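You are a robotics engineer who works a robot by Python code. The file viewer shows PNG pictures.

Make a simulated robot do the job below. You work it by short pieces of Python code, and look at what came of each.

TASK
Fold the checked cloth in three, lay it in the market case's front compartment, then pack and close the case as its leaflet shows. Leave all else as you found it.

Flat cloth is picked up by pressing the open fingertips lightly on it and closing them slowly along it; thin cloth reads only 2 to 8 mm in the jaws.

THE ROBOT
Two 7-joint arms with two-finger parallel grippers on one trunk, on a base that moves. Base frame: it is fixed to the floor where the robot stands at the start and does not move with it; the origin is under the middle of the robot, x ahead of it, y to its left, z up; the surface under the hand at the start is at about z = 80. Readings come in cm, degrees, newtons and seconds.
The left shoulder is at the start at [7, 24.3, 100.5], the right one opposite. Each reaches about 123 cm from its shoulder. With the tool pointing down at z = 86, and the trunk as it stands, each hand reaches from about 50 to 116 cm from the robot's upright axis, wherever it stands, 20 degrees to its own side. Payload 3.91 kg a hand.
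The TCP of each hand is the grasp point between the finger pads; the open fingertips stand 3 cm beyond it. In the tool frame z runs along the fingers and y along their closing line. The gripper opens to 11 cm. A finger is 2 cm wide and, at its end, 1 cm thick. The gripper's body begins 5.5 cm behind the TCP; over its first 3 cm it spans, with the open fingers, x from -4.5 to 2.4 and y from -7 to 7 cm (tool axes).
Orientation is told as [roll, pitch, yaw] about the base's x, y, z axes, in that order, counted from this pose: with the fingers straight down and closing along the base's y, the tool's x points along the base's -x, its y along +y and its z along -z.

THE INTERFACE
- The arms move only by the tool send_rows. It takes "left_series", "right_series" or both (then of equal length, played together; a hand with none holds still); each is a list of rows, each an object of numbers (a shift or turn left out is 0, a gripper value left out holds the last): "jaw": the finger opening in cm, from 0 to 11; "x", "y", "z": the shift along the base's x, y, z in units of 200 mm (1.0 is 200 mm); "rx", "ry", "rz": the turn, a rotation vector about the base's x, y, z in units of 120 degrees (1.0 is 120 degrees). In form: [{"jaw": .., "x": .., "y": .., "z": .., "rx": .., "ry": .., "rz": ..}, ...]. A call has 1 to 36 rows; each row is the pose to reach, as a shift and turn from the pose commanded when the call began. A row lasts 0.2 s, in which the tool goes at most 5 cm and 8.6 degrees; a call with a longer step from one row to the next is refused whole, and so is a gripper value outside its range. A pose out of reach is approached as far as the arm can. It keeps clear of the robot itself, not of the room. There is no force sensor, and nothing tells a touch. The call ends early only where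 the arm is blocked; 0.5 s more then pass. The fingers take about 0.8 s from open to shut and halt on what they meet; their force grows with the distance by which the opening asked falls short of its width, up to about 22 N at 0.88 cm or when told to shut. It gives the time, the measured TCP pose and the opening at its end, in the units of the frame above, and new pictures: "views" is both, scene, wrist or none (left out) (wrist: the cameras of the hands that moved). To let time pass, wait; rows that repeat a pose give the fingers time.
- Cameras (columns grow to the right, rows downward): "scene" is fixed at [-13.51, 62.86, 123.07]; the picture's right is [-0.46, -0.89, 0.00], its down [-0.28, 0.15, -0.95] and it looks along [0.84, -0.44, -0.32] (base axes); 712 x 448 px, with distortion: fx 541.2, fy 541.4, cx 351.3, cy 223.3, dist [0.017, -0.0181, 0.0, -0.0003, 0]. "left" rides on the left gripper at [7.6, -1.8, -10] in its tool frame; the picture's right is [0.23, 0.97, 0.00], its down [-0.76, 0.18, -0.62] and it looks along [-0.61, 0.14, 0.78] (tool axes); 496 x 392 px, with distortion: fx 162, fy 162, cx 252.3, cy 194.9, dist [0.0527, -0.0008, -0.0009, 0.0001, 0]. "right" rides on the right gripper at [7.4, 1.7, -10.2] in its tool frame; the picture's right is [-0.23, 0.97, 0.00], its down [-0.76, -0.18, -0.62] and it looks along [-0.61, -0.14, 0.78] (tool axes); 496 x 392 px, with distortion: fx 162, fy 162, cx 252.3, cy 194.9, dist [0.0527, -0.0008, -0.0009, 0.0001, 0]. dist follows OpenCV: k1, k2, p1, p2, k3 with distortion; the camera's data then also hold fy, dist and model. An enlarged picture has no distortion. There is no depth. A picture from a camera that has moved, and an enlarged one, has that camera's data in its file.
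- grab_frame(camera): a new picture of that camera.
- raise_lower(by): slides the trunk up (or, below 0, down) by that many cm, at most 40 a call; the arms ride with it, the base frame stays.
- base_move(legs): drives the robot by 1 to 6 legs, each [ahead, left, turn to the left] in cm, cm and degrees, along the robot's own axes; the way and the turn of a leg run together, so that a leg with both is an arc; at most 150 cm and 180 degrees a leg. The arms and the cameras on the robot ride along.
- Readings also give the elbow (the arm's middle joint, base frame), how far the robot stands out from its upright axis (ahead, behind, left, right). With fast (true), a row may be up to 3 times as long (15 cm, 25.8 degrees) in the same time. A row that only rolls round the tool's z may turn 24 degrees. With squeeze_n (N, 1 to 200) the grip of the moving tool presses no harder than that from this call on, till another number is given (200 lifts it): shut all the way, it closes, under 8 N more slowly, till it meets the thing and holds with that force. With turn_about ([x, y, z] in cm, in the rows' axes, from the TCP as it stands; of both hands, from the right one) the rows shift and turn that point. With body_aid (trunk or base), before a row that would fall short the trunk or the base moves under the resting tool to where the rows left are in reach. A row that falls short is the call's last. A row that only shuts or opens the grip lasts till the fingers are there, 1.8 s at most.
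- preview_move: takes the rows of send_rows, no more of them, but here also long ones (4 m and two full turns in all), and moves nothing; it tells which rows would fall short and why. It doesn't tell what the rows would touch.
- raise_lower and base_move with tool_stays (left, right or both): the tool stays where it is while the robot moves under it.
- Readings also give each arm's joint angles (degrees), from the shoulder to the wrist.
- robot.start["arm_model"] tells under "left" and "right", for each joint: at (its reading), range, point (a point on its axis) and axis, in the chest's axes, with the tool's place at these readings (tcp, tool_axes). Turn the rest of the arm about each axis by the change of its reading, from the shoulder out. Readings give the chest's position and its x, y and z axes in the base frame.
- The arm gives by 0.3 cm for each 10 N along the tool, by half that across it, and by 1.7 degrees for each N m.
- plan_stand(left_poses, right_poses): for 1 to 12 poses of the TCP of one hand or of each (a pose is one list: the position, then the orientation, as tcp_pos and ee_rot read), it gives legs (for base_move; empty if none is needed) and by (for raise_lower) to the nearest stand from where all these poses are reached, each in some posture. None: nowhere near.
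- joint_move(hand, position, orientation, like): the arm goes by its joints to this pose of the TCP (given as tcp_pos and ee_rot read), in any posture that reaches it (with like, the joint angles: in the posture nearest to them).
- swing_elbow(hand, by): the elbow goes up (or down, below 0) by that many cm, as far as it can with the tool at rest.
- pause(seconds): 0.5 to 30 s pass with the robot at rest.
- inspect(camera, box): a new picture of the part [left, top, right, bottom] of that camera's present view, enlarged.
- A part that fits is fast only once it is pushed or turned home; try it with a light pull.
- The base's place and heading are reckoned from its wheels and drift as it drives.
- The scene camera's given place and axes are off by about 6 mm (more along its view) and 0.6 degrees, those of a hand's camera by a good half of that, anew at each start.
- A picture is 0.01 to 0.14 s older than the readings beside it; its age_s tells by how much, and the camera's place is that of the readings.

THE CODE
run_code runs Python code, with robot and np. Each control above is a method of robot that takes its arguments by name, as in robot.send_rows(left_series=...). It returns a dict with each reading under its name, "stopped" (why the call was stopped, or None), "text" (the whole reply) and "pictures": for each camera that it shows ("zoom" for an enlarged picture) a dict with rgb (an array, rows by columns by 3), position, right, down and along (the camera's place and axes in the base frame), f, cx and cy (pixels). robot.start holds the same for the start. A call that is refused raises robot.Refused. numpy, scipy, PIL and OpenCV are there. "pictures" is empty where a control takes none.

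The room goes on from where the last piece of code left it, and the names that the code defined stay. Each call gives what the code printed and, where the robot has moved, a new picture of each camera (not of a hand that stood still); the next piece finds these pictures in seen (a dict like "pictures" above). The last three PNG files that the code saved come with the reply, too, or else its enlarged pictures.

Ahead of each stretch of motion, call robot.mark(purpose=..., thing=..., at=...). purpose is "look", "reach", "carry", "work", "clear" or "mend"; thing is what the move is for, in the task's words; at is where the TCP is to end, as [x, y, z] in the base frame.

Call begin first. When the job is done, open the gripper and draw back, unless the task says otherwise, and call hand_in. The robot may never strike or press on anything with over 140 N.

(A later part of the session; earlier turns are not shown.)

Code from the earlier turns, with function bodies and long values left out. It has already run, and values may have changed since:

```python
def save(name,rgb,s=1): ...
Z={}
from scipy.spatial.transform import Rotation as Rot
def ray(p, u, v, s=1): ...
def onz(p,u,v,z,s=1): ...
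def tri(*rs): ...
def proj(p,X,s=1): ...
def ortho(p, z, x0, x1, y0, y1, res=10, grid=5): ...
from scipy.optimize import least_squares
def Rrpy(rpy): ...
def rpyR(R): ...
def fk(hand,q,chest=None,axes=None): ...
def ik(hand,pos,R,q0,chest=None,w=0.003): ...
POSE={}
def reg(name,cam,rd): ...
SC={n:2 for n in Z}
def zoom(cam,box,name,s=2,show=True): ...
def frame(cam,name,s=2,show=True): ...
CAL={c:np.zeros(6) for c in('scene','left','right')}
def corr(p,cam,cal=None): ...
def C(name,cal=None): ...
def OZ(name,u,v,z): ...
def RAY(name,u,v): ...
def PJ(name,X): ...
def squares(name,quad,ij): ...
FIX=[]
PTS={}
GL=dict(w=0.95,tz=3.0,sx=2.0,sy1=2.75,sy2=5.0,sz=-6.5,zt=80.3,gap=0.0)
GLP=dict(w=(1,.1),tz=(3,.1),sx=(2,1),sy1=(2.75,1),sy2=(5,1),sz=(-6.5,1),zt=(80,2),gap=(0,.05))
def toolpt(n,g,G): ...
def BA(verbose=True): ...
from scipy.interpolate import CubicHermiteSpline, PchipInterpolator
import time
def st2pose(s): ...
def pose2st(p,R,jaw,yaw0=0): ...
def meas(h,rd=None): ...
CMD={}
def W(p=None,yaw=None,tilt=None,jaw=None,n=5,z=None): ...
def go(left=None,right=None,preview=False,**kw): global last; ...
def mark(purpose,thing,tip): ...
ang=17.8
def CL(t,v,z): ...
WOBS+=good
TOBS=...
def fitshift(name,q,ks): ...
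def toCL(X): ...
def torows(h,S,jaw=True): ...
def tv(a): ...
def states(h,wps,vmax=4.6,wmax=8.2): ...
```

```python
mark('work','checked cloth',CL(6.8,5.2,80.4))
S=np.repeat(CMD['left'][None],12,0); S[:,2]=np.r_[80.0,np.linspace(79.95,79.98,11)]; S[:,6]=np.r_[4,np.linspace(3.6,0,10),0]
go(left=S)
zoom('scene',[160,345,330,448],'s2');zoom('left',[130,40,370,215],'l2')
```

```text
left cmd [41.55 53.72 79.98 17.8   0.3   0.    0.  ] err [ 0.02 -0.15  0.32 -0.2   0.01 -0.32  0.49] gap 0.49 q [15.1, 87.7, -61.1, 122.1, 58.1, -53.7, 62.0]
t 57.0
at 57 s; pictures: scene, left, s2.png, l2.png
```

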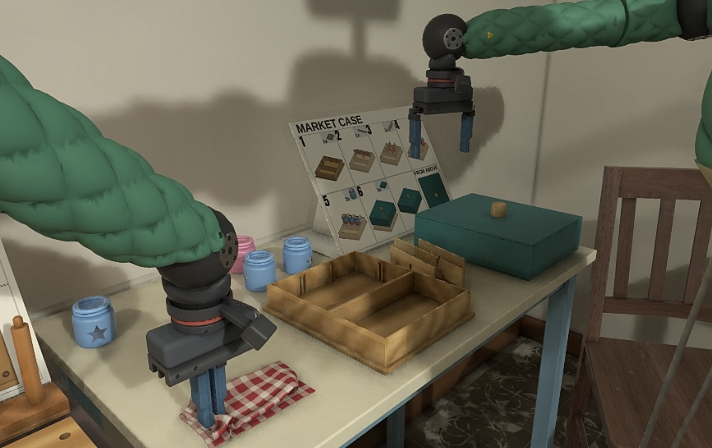

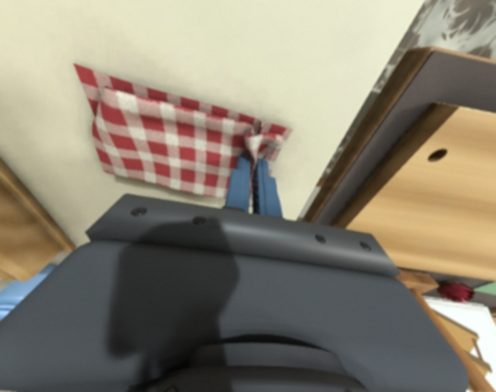

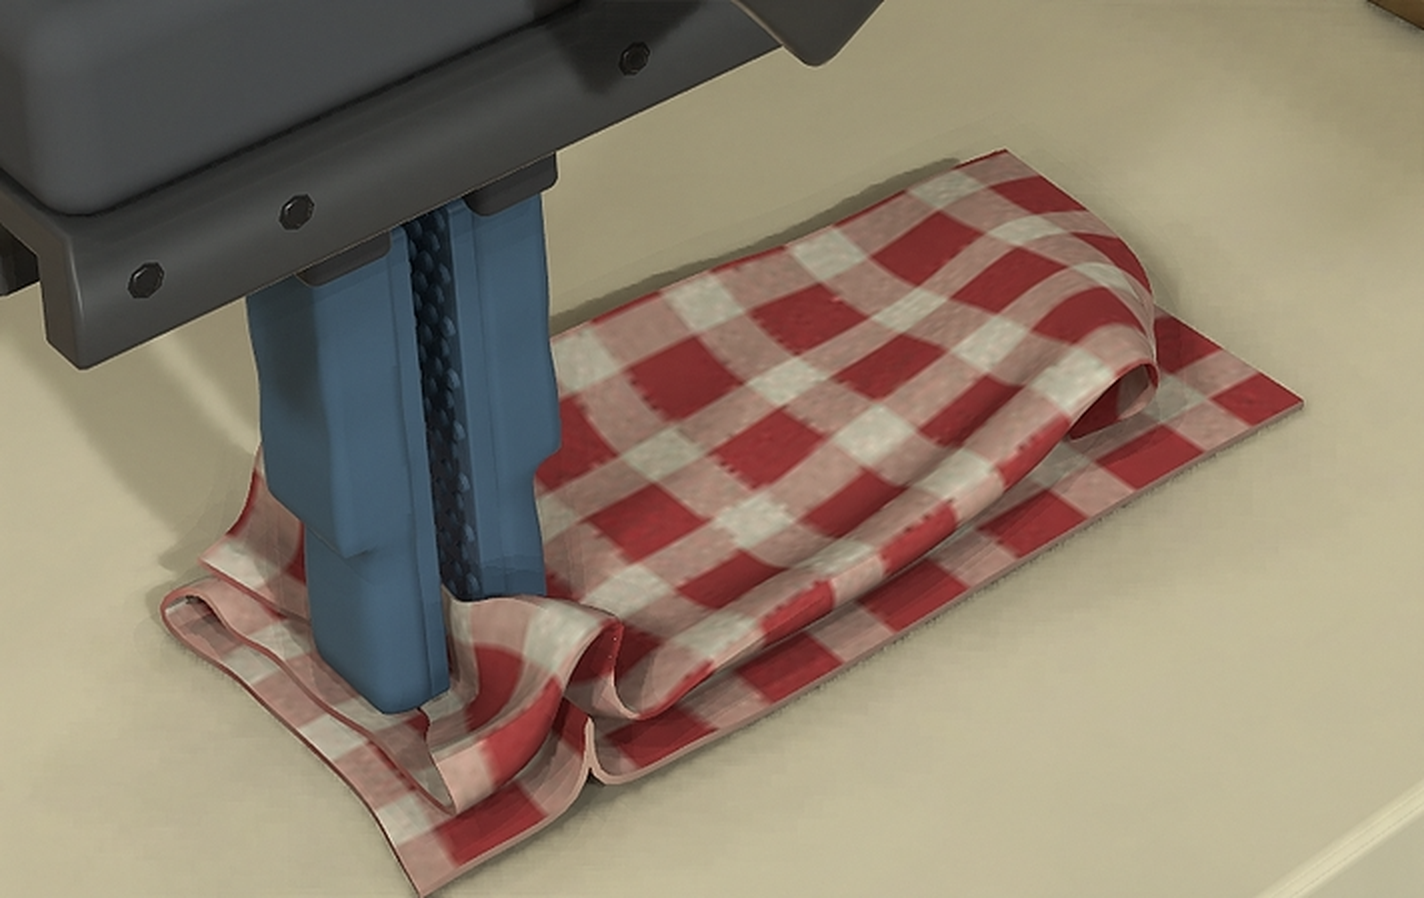

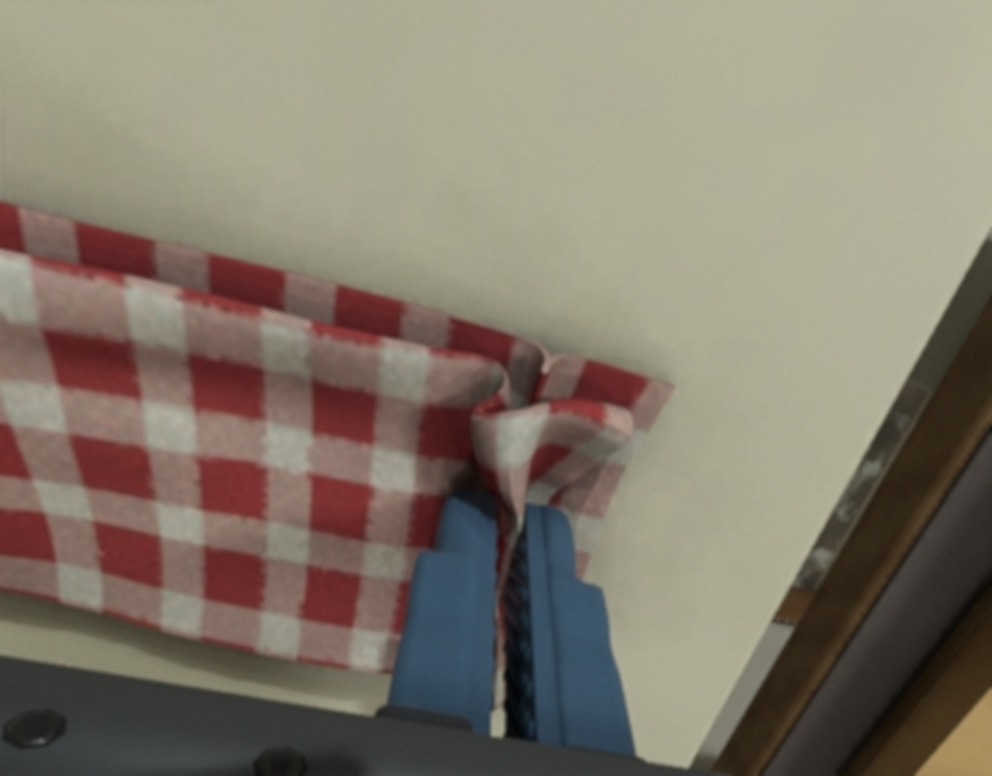

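```python
zoom('scene',[255,262,335,330],'k1');zoom('scene',[350,315,430,380],'k2');zoom('scene',[405,265,485,330],'k3')
```

```text
at 57 s; pictures: k1.png, k2.png, k3.png
```

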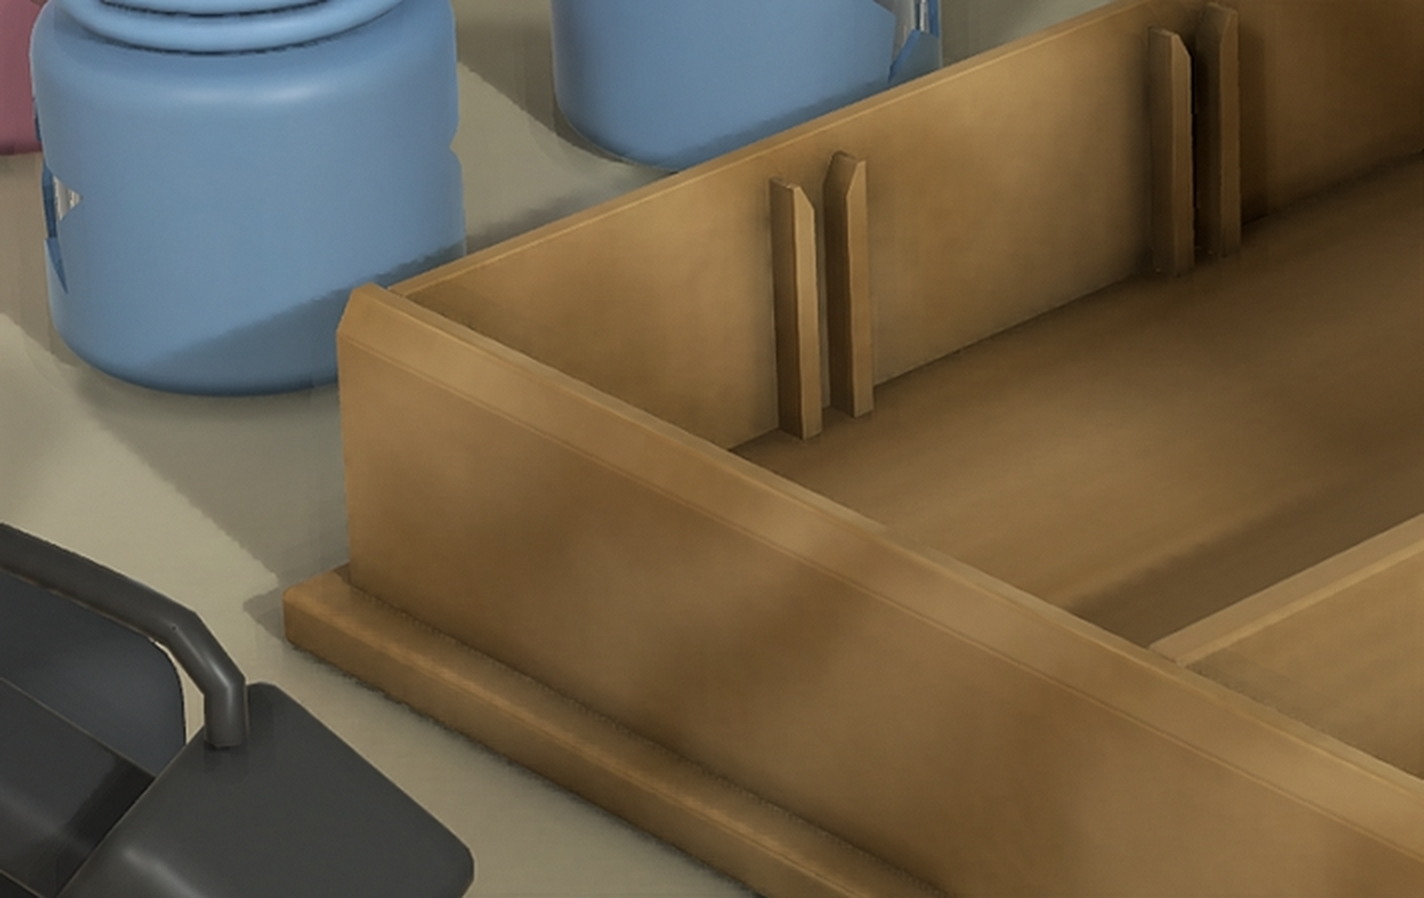

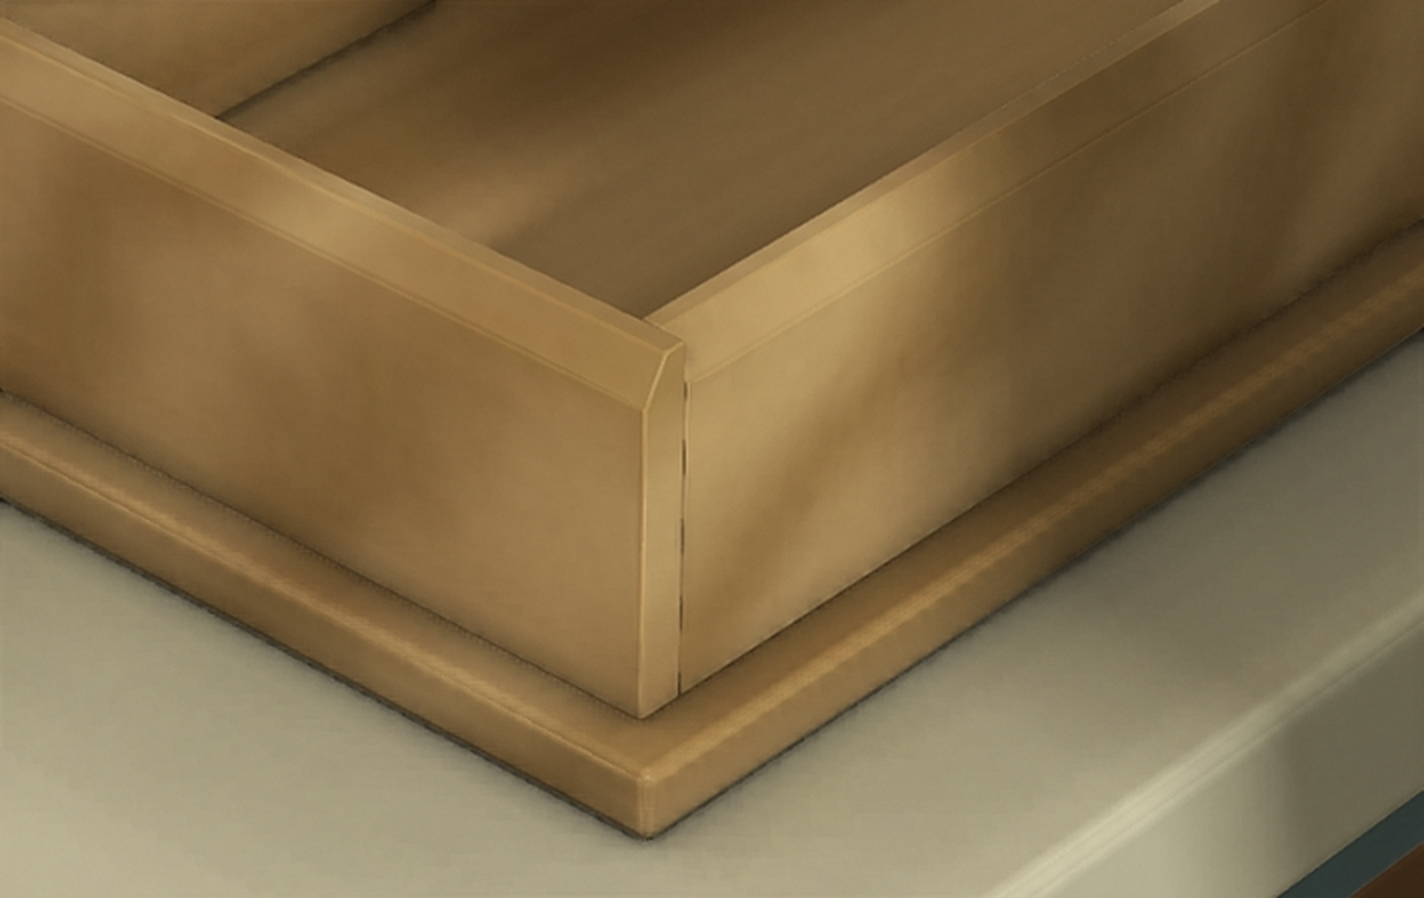

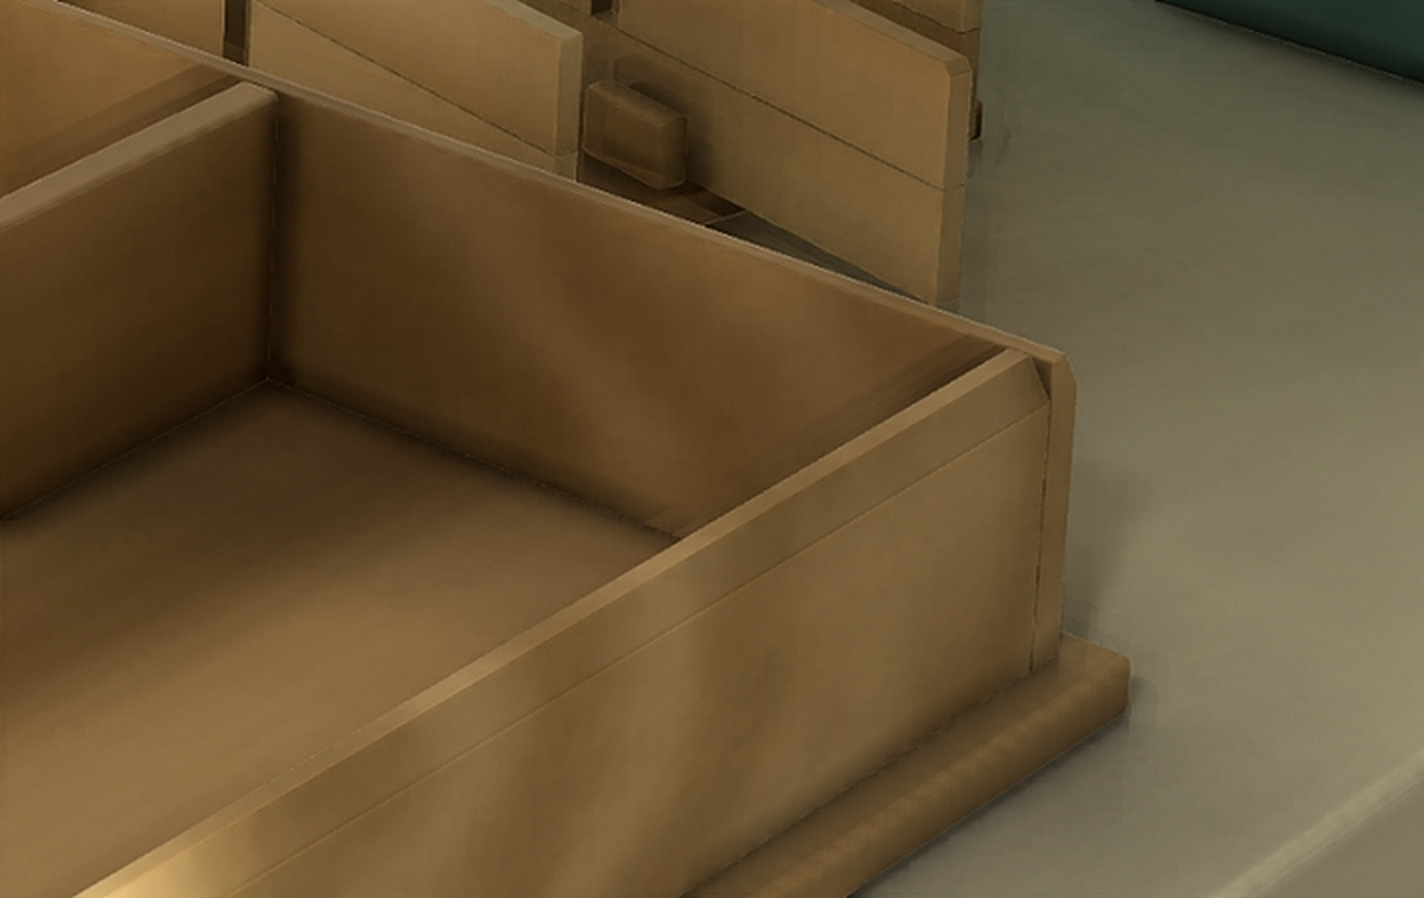

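```python
zoom('scene',[320,238,400,298],'k4');zoom('scene',[380,230,475,295],'k5')
```

```text
at 57 s; pictures: k4.png, k5.png
```

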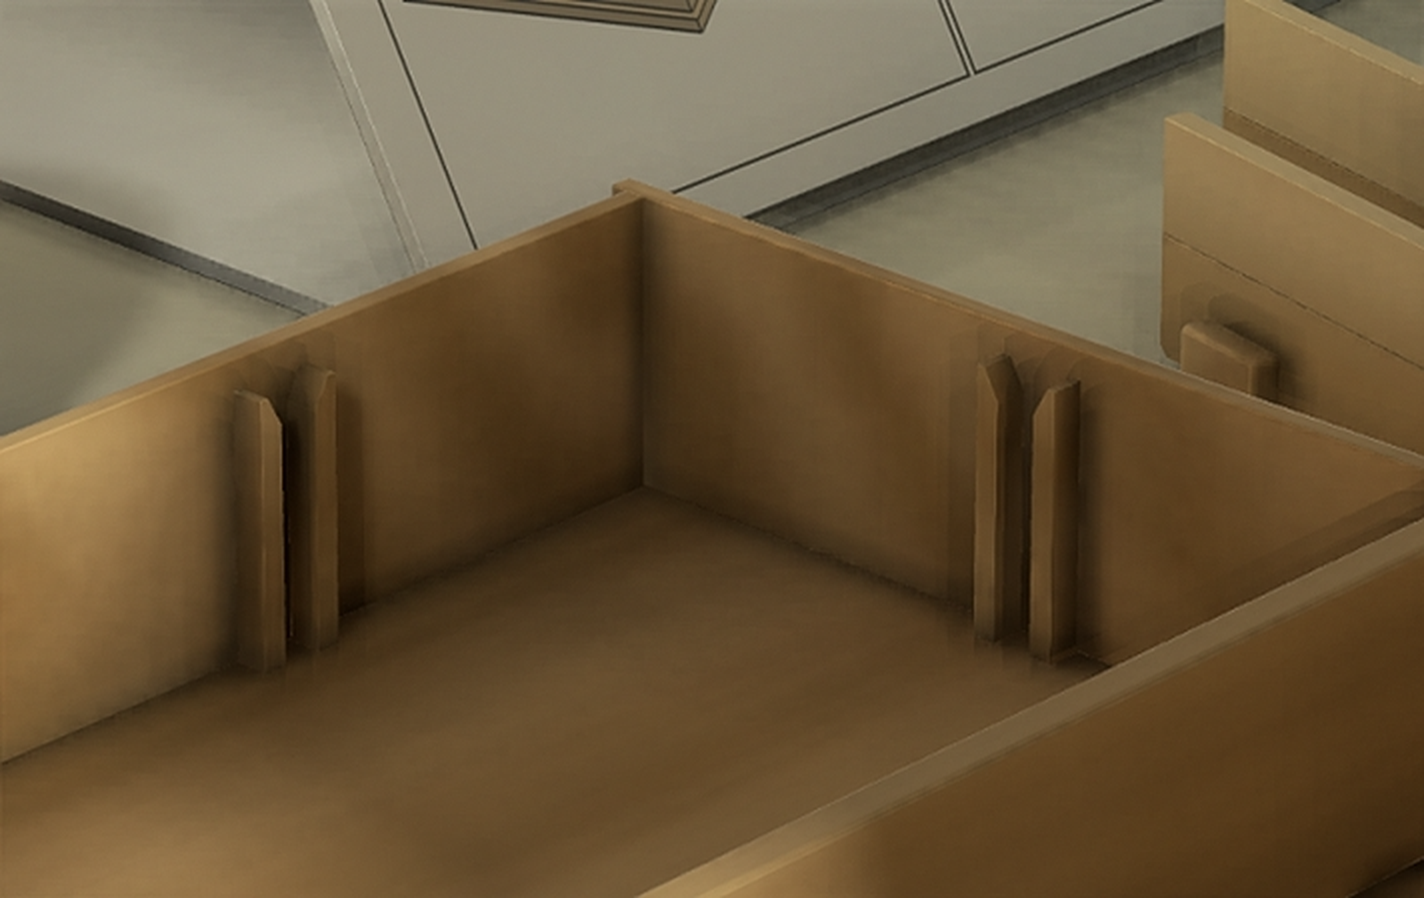

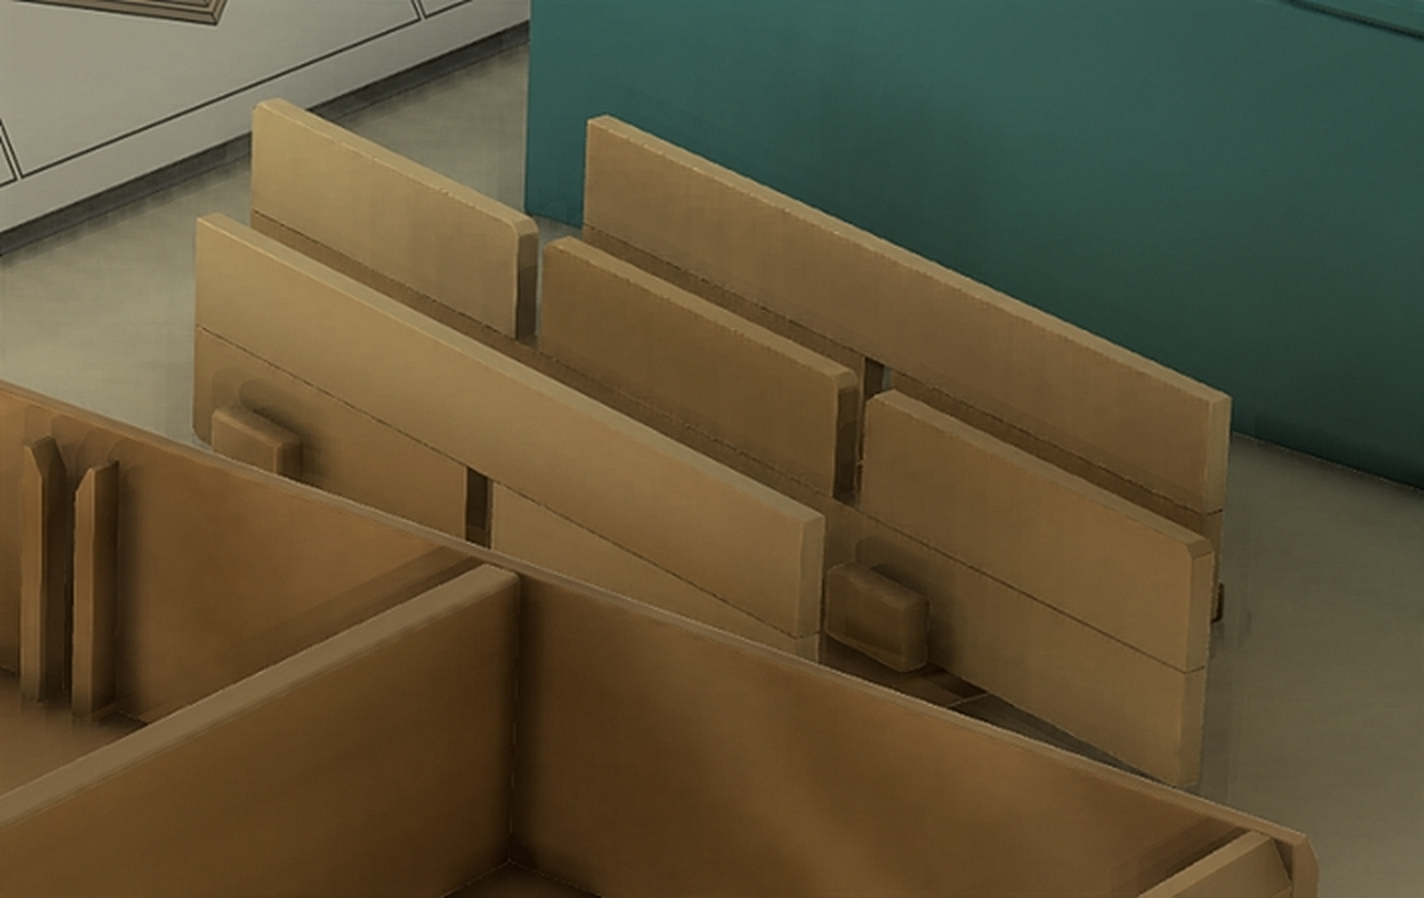

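```python
keep={'c%d_%d'%(i,j) for i in(0,2,4,6) for j in(1,4,8)}
WOBS=[o for o in WOBS if (o[1] in keep) or o[1] in('lid_fl','lid_nr')]
GL.update(kx=55.5,ky=25,kth=18.5,A=12.3,B=9.9,kf=80.3,kt=84.6,am0=-1.6,am1=-1.1,ww=.6,mg=.7,gb=3.4,ga=5.6,gw=.55,gd=.5,gt=84.0)
for k in ['kx','ky','kth','A','B','kf','kt','am0','am1','ww','mg','gb','ga','gw','gd','gt']: GLP[k]=(GL[k],3)
def K(a,b,z,G=None):
    G=G or GL; t=np.radians(G['kth']); return np.array([G['kx']+a*np.cos(t)-b*np.sin(t),G['ky']+a*np.sin(t)+b*np.cos(t),z])
def toK(X):
    t=np.radians(GL['kth']); d=np.array(X[:2])-[GL['kx'],GL['ky']]; return np.array([d[0]*np.cos(t)+d[1]*np.sin(t),-d[0]*np.sin(t)+d[1]*np.cos(t),X[2]])
MOBS=[('k1','K(A,B,kt)',407,297,3),('k1','K(am1,B,kt)',1148,647,3),('k1','K(am0,B,kt)',1180,665,3),('k1','K(A+ww+mg,B+ww+mg,zt)',283,643,5),('k1','K(A+ww,B+ww,kf)',351,585,3),
('k2','K(-A,B,kt)',641,319,3),('k2','K(-A-ww,B+ww,kf)',641,718,3),('k2','K(-A-ww-mg,B+ww+mg,zt)',648,842,5),
('k3','K(-A,-B,kt)',1010,349,3),('k3','K(am1,-B,kt)',244,82,3),('k3','K(am0,-B,kt)',276,95,3),('k3','K(am0,-B,kf)',268,378,3),('k3','K(-A-ww,-B-ww,kf)',1058,657,3),('k3','K(-A-ww-mg,-B-ww-mg,zt)',1131,708,5),
('k4','K(A,-B,kt)',644,198,3),('k4','K(A,-B,kf)',644,485,3),
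('k1','K(A-gd,gb+gw,gt)',794,186,3),('k1','K(A-gd,gb-gw,gt)',864,161,3),('k1','K(A-gd,gb+gw,kf)',803,438,3),('k1','K(A-gd,gb-gw,kf)',873,411,3),('k1','K(A,gb+gw,gt)',771,178,3),
('k4','K(A-gd,-gb+gw,gt)',262,400,3),('k4','K(A-gd,-gb-gw,gt)',334,372,3),('k4','K(ga+gw,-B+gd,gt)',981,364,3),('k4','K(ga-gw,-B+gd,gt)',1055,392,3),
('R1','K(A,-B,kt)',944,338,4),('L0','K((am0+am1)/2,B,kt)',288,192,3),('L0','K((am0+am1)/2,-B,kt)',5,227,3),('lfl','K(A+ww+mg,B+ww+mg,kf)',361,440,3),('R1','K(A+ww+mg,-B-ww-mg,kf)',797,402,4)]
_code={}
MF={}
def ev(e,G):
    if e not in _code: _code[e]=compile(e,'m','eval')
    d=dict(G); d['K']=lambda a,b,z:K(a,b,z,G); d['np']=np
    for k,fn in MF.items(): d[k]=(lambda fn:(lambda *a:fn(*a,G)))(fn)
    return eval(_code[e],d)
PERR={}  # per robot-rest pose error of hand pictures (keyed by reading)
def pkey(n):
    cam,ps=POSE[n]
    return None if cam=='scene' else (cam,tuple(ps[cam][0]))
def C(name,cal=None,pe=None):
    c=corr(Z[name],POSE[name][0],cal); k=pkey(name); e=(PERR if pe is None else pe).get(k)
    if e is not None:
        P=POSE[name][1][k[0]][0]; R=Rot.from_rotvec(np.radians(e[3:])).as_matrix()
        c['position']=P+e[:3]+R@(c['position']-P)
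        for a in('right','down','along'): c[a]=R@c[a]
    return c
def HP(name,hand,pe=None):
    P,R,g=POSE[name][1][hand]; e=(PERR if pe is None else pe).get((hand,tuple(P)))
    if e is not None: P=P+e[:3]; R=Rot.from_rotvec(np.radians(e[3:])).as_matrix()@R
    return P,R,g
from scipy.sparse import lil_matrix
def BA(verbose=True,show=None):
    names=sorted({o[1] for o in WOBS})
    for n in names:
        if n not in PTS:
            rs=[RAY(o[0],o[2],o[3]) for o in WOBS if o[1]==n]
            PTS[n]=tri(*rs)[0] if len(rs)>1 else rs[0][0]+rs[0][1]*(83-rs[0][0][2])/rs[0][1][2]
    gk=list(GL); pics=sorted({o[0] for o in WOBS+TOBS+MOBS})
    pk=sorted({pkey(p) for p in pics if pkey(p)}|{(o[1],tuple(POSE[o[0]][1][o[1]][0])) for o in TOBS})
    idx={n:i for i,n in enumerate(names)}
    by={p:[o for o in WOBS if o[0]==p] for p in pics}; tby={p:[o for o in TOBS if o[0]==p] for p in pics}; mby={p:[o for o in MOBS if o[0]==p] for p in pics}
    n1=18+len(gk); n2=n1+6*len(pk)
    def unpack(x):
        cal={c:x[6*i:6*i+6] for i,c in enumerate(('scene','left','right'))}
        return cal,dict(zip(gk,x[18:n1])),dict(zip(pk,x[n1:n2].reshape(-1,6))),x[n2:].reshape(-1,3)
    def f(x,rep=False):
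        cal,G,pe,P=unpack(x); res=[]
        res+=list(cal['scene']/[.4,.4,.7,.4,.4,.4])+list(cal['left']/[.3,.3,.3,.25,.25,.25])+list(cal['right']/[.3,.3,.3,.25,.25,.25])
        res+=[(G[k]-GLP[k][0])/GLP[k][1] for k in gk]
        res+=list((x[n1:n2].reshape(-1,6)/[.06,.06,.06,.1,.1,.1]).ravel())
        for p in pics:
            c=C(p,cal,pe); ob=by[p]+mby[p]
            if ob:
                X=[P[idx[o[1]]] for o in by[p]]+[ev(o[1],G) for o in mby[p]]
                e=proj(c,X,SC[p])-np.array([o[2:4] for o in ob],float)
                res+=list((e/np.array([[o[4]] for o in ob])).ravel())
                if rep and (show is None or p in show): print(p,'rms',np.sqrt((e**2).mean()).round(1),[(o[1],ee.round(0)) for o,ee in zip(ob,e) if np.abs(ee).max()>1.5*o[4]])
            if tby[p]:
                X=[]
                for o in tby[p]:
                    Ph,Rh,g=HP(p,o[1],pe); X.append(Ph+Rh@toolpt(o[2],g,G))
                e=proj(c,X,SC[p])-np.array([o[3:5] for o in tby[p]],float)
                res+=list((e/2.5).ravel())
                if rep and (show is None or p in show): print(p,'tool rms',np.sqrt((e**2).mean()).round(1),np.abs(e).max().round(1))
        res+=[(P[idx[n]][2]-G['zt']-0.12)/.05 for n in names if n[0]=='c' and n[1].isdigit()]
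        D={n:P[idx[n]] for n in names}
        for fn in FIX: res+=list(fn(D,G))
        return np.array(res)
    x0=np.r_[CAL['scene'],CAL['left'],CAL['right'],[GL[k] for k in gk],np.ravel([PERR.get(k,np.zeros(6)) for k in pk]),np.ravel([PTS[n] for n in names])]
    s=least_squares(f,x0,loss='soft_l1',f_scale=2,max_nfev=12)
    cal,G,pe,P=unpack(s.x); CAL.update({k:v.copy() for k,v in cal.items()}); GL.update({k:float(v) for k,v in G.items()}); PERR.update({k:v.copy() for k,v in pe.items()})
    for n in names: PTS[n]=P[idx[n]].copy()
    if verbose:
        f(s.x,True); sd=np.sqrt(np.diag(np.linalg.pinv(s.jac.T@s.jac)))
        print(CAL); print(' '.join('%s=%.2f(%.2f)'%(k,v,sd[18+i]) for i,(k,v) in enumerate(GL.items())))
        for n in names:
            if not(n[0]=='c' and n[1].isdigit()): print(n,PTS[n],end='; ')
        print()
WOBS+=[('k5','ld_far',268,100,4),('R1','ld_far',443,635,2),('k5','s1_far',207,215,3),('R1','s1_far',567,463,2),('k5','s2_far',598,118,3),('R1','s2_far',303,557,2)]
t0=time.time();BA();print(time.time()-t0)
```

```text
L0 rms 1.0 []
R0 rms 1.3 []
R1 rms 3.5 [('K(A,-B,kt)', array([-8., -7.]))]
cl rms 2.1 []
cl2 rms 0.5 []
k1 rms 2.1 []
k2 rms 1.5 []
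k3 rms 3.4 [('K(-A-ww-mg,-B-ww-mg,zt)', array([-1., 10.]))]
k4 rms 1.3 []
k5 rms 0.4 []
l1z rms 0.5 []
lf tool rms 2.4 6.2
lfl rms 1.5 []
lfl tool rms 2.9 7.9
lid rms 0.7 []
rf tool rms 2.0 6.3
rfr rms 1.0 []
rfr tool rms 1.6 3.3
s1 tool rms 93.6 141.4
{'scene': array([ 0.19,  0.47, -0.13, -0.44, -0.6 ,  0.3 ]), 'left': array([ 0.16,  0.61, -0.26, -0.12, -0.03, -0.18]), 'right': array([-0.11,  0.25,  0.12,  0.13,  0.54, -0.21])}
w=0.99(0.02) tz=3.11(0.11) sx=2.51(0.04) sy1=2.50(0.01) sy2=4.54(0.02) sz=-6.38(0.11) zt=79.64(0.13) gap=0.14(0.02) kx=56.06(0.07) ky=24.45(0.06) kth=18.84(0.12) A=12.25(0.04) B=9.97(0.03) kf=80.50(0.13) kt=84.45(0.12) am0=-1.63(0.03) am1=-1.12(0.04) ww=0.61(0.02) mg=0.62(0.03) gb=3.41(0.02) ga=5.53(0.05) gw=0.60(0.02) gd=0.48(0.03) gt=84.11(0.12)
ld_far [75.51  7.25 83.72]; lid_fl [78.3   0.63 86.95]; lid_nr [ 60.18 -28.98  86.95]; s1_far [71.83 10.55 83.76]; s2_far [72.52  3.38 83.74]; 
5.386418581008911
at 57 s; pictures: none, as the robot has not moved
```

```python
TOBS=[o for o in TOBS if o[0]!='s1']
BA()
ac=(GL['am0']-GL['A'])/2
print('compartment centre',K(ac,0,GL['kf']),GL['am0']+GL['A'])
mark('carry','checked cloth',K(ac,5,81))
go(left=[W(CL(6.8,4.2,84),n=4),W(CL(6.8,0,90),n=4),W(CL(6.9,-5,96),n=5)])
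zoom('scene',[170,250,370,420],'s2');zoom('left',[130,40,370,215],'l2')
```

```text
L0 rms 0.9 []
R0 rms 0.4 []
R1 rms 3.3 [('K(A,-B,kt)', array([-5., -7.]))]
cl rms 0.4 []
cl2 rms 0.3 []
k1 rms 1.4 []
k2 rms 1.1 []
k3 rms 2.2 []
k4 rms 0.8 []
k5 rms 0.3 []
l1z rms 0.3 []
lf tool rms 0.4 0.9
lfl rms 0.3 []
lfl tool rms 1.6 4.4
lid rms 0.3 []
rf tool rms 1.1 2.1
rfr rms 0.5 []
rfr tool rms 1.2 2.8
{'scene': array([-0.54,  0.26,  0.13, -0.5 , -0.24,  0.24]), 'left': array([ 0.13,  0.69, -0.23, -0.16, -0.02, -0.05]), 'right': array([-0.07,  0.34,  0.15,  0.19,  0.47, -0.21])}
w=0.96(0.02) tz=3.04(0.09) sx=2.36(0.04) sy1=2.52(0.01) sy2=4.59(0.02) sz=-6.36(0.10) zt=79.82(0.11) gap=0.10(0.02) kx=56.24(0.07) ky=24.53(0.06) kth=18.74(0.11) A=12.18(0.04) B=9.98(0.03) kf=80.60(0.11) kt=84.55(0.11) am0=-1.62(0.03) am1=-1.11(0.04) ww=0.61(0.02) mg=0.63(0.03) gb=3.41(0.02) ga=5.52(0.05) gw=0.60(0.02) gd=0.47(0.03) gt=84.20(0.11)
ld_far [75.59  7.24 83.8 ]; lid_fl [78.34  0.65 87.04]; lid_nr [ 60.26 -29.05  87.04]; s1_far [71.93 10.54 83.83]; s2_far [72.61  3.37 83.82]; 
compartment centre [49.7  22.31 80.6 ] 10.558109837788027
left cmd [44.77 44.04 96.   17.8   0.3   0.    0.  ] err [ 0.07 -0.38  0.1  -0.2  -0.11 -0.26  0.44] gap 0.44 q [23.7, 87.2, -51.3, 136.2, 66.8, -73.2, 69.1]
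t 60.0
at 61 s; pictures: scene, left, s2.png, l2.png
```

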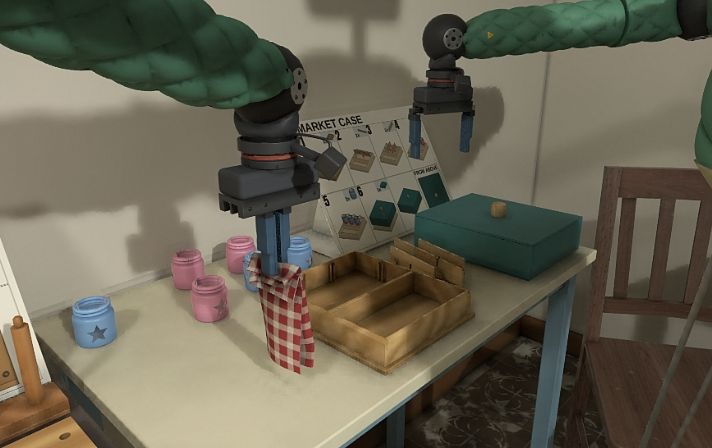

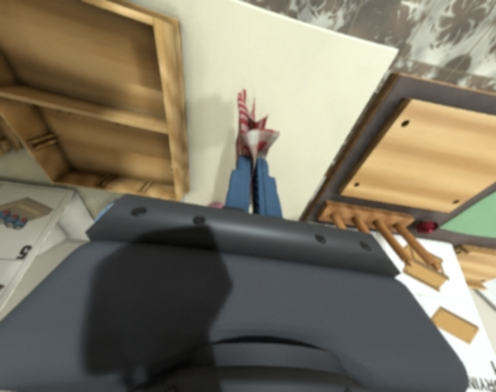

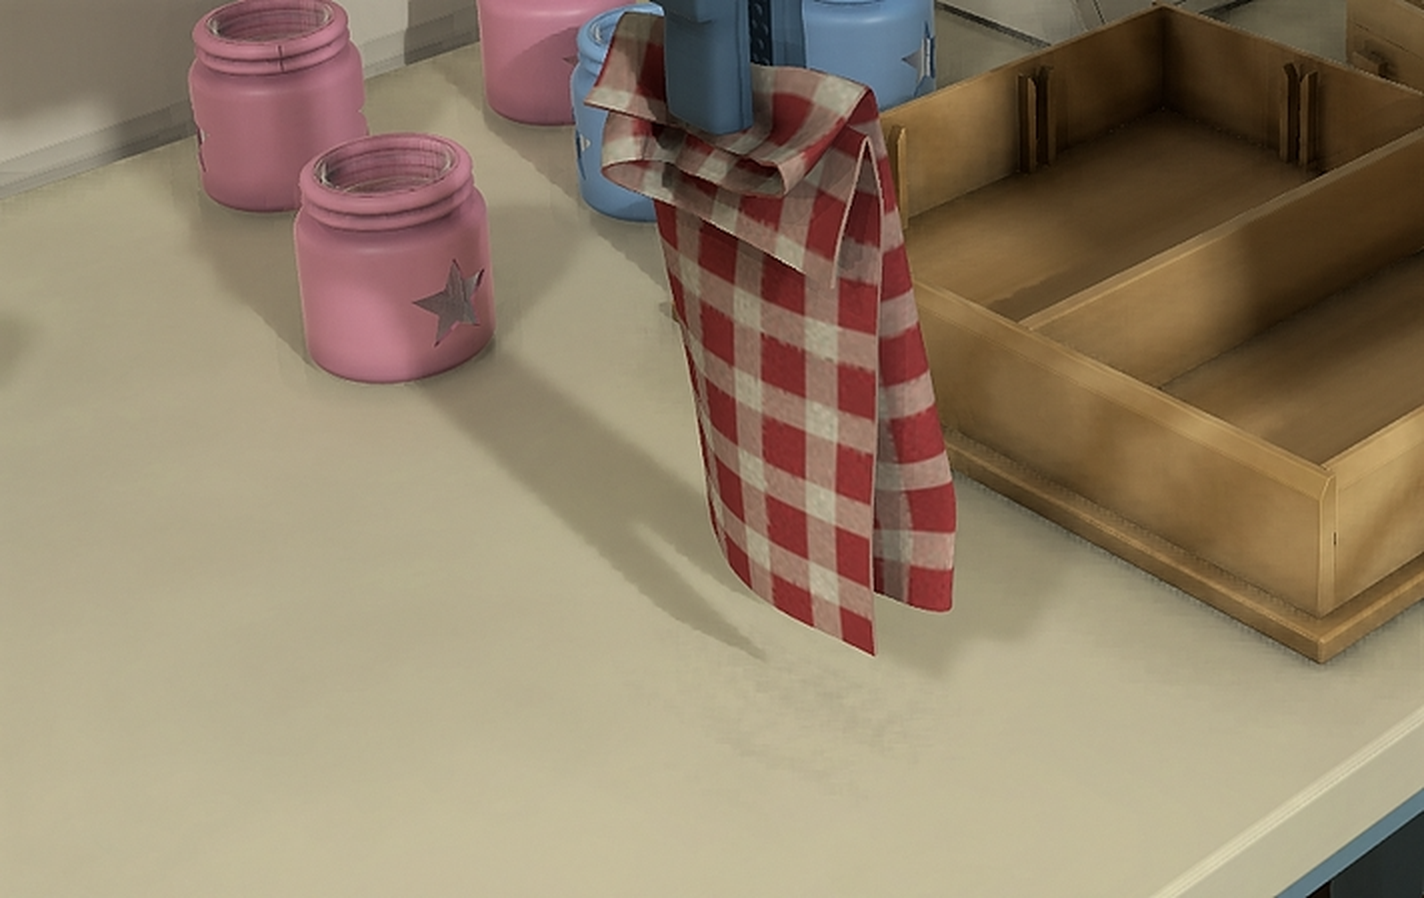

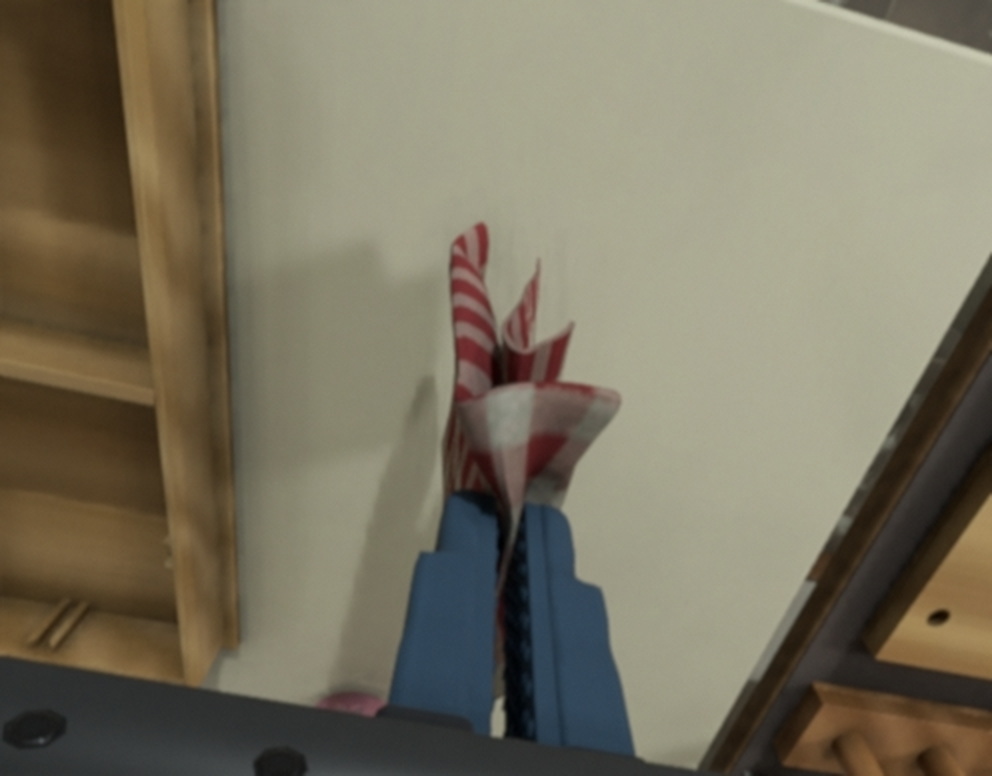

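```python
tip=meas('left')[:3]
for nm,(a,b) in dict(Ccorner=((875,656),(539,260)),AB=((948,610),(483,224)),Ctail=((835,288),(573,323)),ABtail=((785,192),(620,396))).items():
    X,e=tri(RAY('s2',*a),RAY('l2',*b));print(nm,toK(X)-toK(tip),e)
zoom('left',[0,0,260,215],'l4');zoom('scene',[200,150,360,290],'s4')
```

```text
Ccorner [ -3.9    0.58 -12.67] [0.42, 0.42]
AB [ -4.49  -1.36 -12.13] [0.31, 0.31]
Ctail [-4.08  1.05 -2.85] [0.12, 0.12]
ABtail [-3.54  1.94 -0.34] [0.16, 0.16]
at 62 s; pictures: l4.png, s4.png
```

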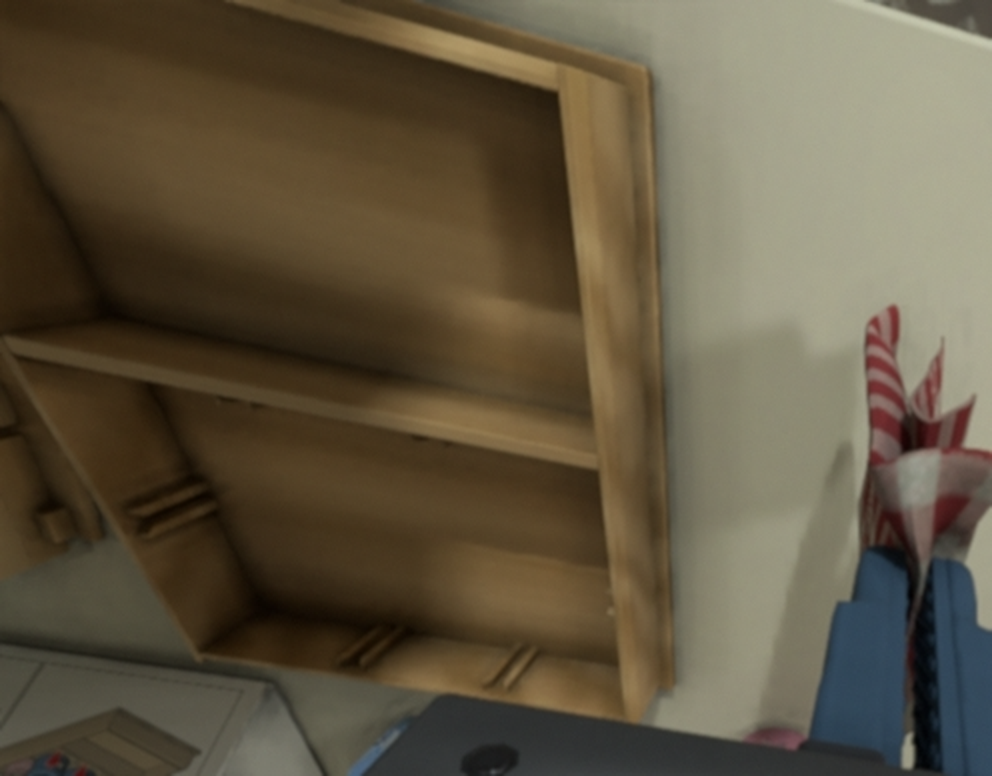

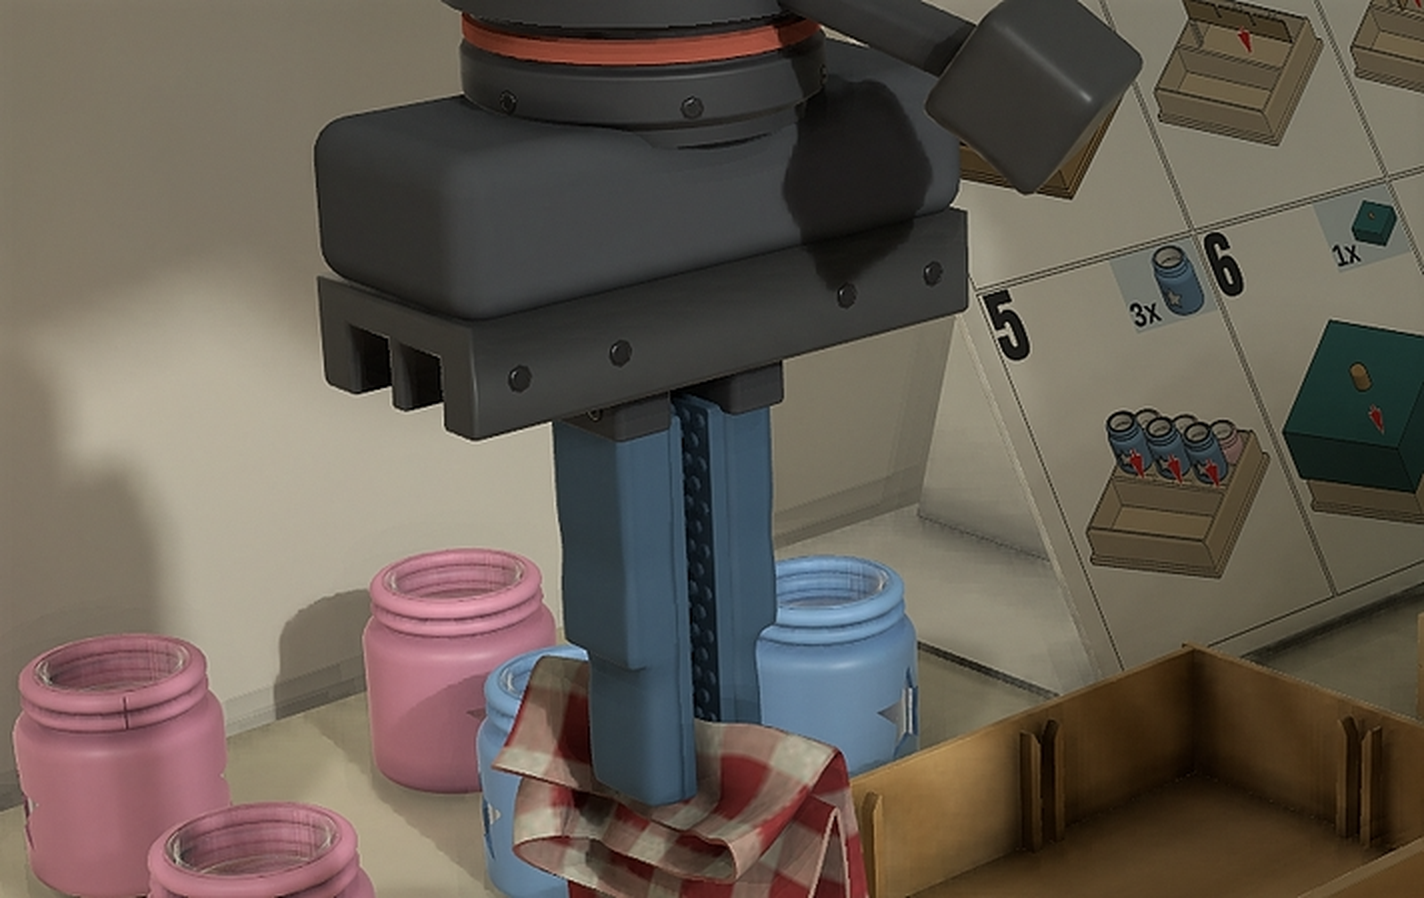

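```python
MOBS+=[('l4','K(-A,B,kt)',558,91,2.5),('l4','K(am0,B,kt)',596,455,2.5),('l4','K(am1,B,kt)',597,469,2.5),('l4','K(A,-B,kt)',203,651,3),('l4','K(am0,-B,kt)',3,337,3),('l4','K(-A-ww-mg,B+ww+mg,kf)',651,65,3),('l4','K(A+ww+mg,B+ww+mg,kf)',676,688,3)]
TOBS+=[('s4','left','s2',519,378),('s4','left','s1',620,352),('s4','left','s-1',846,295),('s4','left','s-2',932,273),('s4','left','t+n',696,797)]
BA(show=['l4','s4'])
a0=-6.65; yk=GL['kth']
wp=[W(K(a0,11,99.5),yaw=yk,n=4),W(K(a0,-2,99.5),n=5),W(K(a0,-7.4,97.8),n=5),W(K(a0,-8.1,94.5),n=4)]
wp2=[W(K(a0,-7.3,92.9),n=2),W(K(a0,-4,90.2),n=3),W(K(a0,0,87),n=3),W(K(a0,3.7,84.2),n=4),W(K(a0,3.3,82.4),n=3),W(K(a0,3.6,81.6),n=2)]
go(left=wp+wp2,preview=True)
print(toK(CMD['left'][:3]))
go(left=wp)
zoom('scene',[330,215,490,345],'s5');zoom('left',[60,0,440,215],'l5')
```

```text
l4 rms 2.8 [('K(-A-ww-mg,B+ww+mg,kf)', array([-7., -0.]))]
s4 tool rms 2.0 4.2
{'scene': array([-0.32,  0.2 ,  0.02, -0.53, -0.36,  0.27]), 'left': array([ 0.14,  0.72, -0.27, -0.02, -0.12, -0.06]), 'right': array([-0.07,  0.35,  0.12,  0.23,  0.5 , -0.22])}
w=0.97(0.02) tz=3.05(0.09) sx=2.36(0.03) sy1=2.53(0.01) sy2=4.60(0.02) sz=-6.38(0.10) zt=79.84(0.11) gap=0.12(0.02) kx=56.17(0.06) ky=24.53(0.05) kth=18.77(0.10) A=12.19(0.03) B=9.98(0.03) kf=80.63(0.11) kt=84.59(0.11) am0=-1.63(0.03) am1=-1.11(0.03) ww=0.61(0.02) mg=0.64(0.03) gb=3.41(0.02) ga=5.52(0.05) gw=0.60(0.02) gd=0.48(0.03) gt=84.23(0.11)
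ld_far [75.56  7.26 83.82]; lid_fl [78.34  0.66 87.04]; lid_nr [ 60.24 -29.02  87.03]; s1_far [71.89 10.57 83.85]; s2_far [72.57  3.4  83.83]; 
left rows 35 max step [3.6 0.3]
every row is in reach
[-4.52 22.14 96.  ]
left cmd [52.48 14.72 94.5  18.77  0.3   0.    0.  ] err [-0.14 -0.09  0.21 -0.07 -0.05 -0.13  0.44] gap 0.44 q [42.7, 46.6, -65.7, 130.9, 57.6, -100.1, 93.0]
t 65.7
at 66 s; pictures: scene, left, s5.png, l5.png
```

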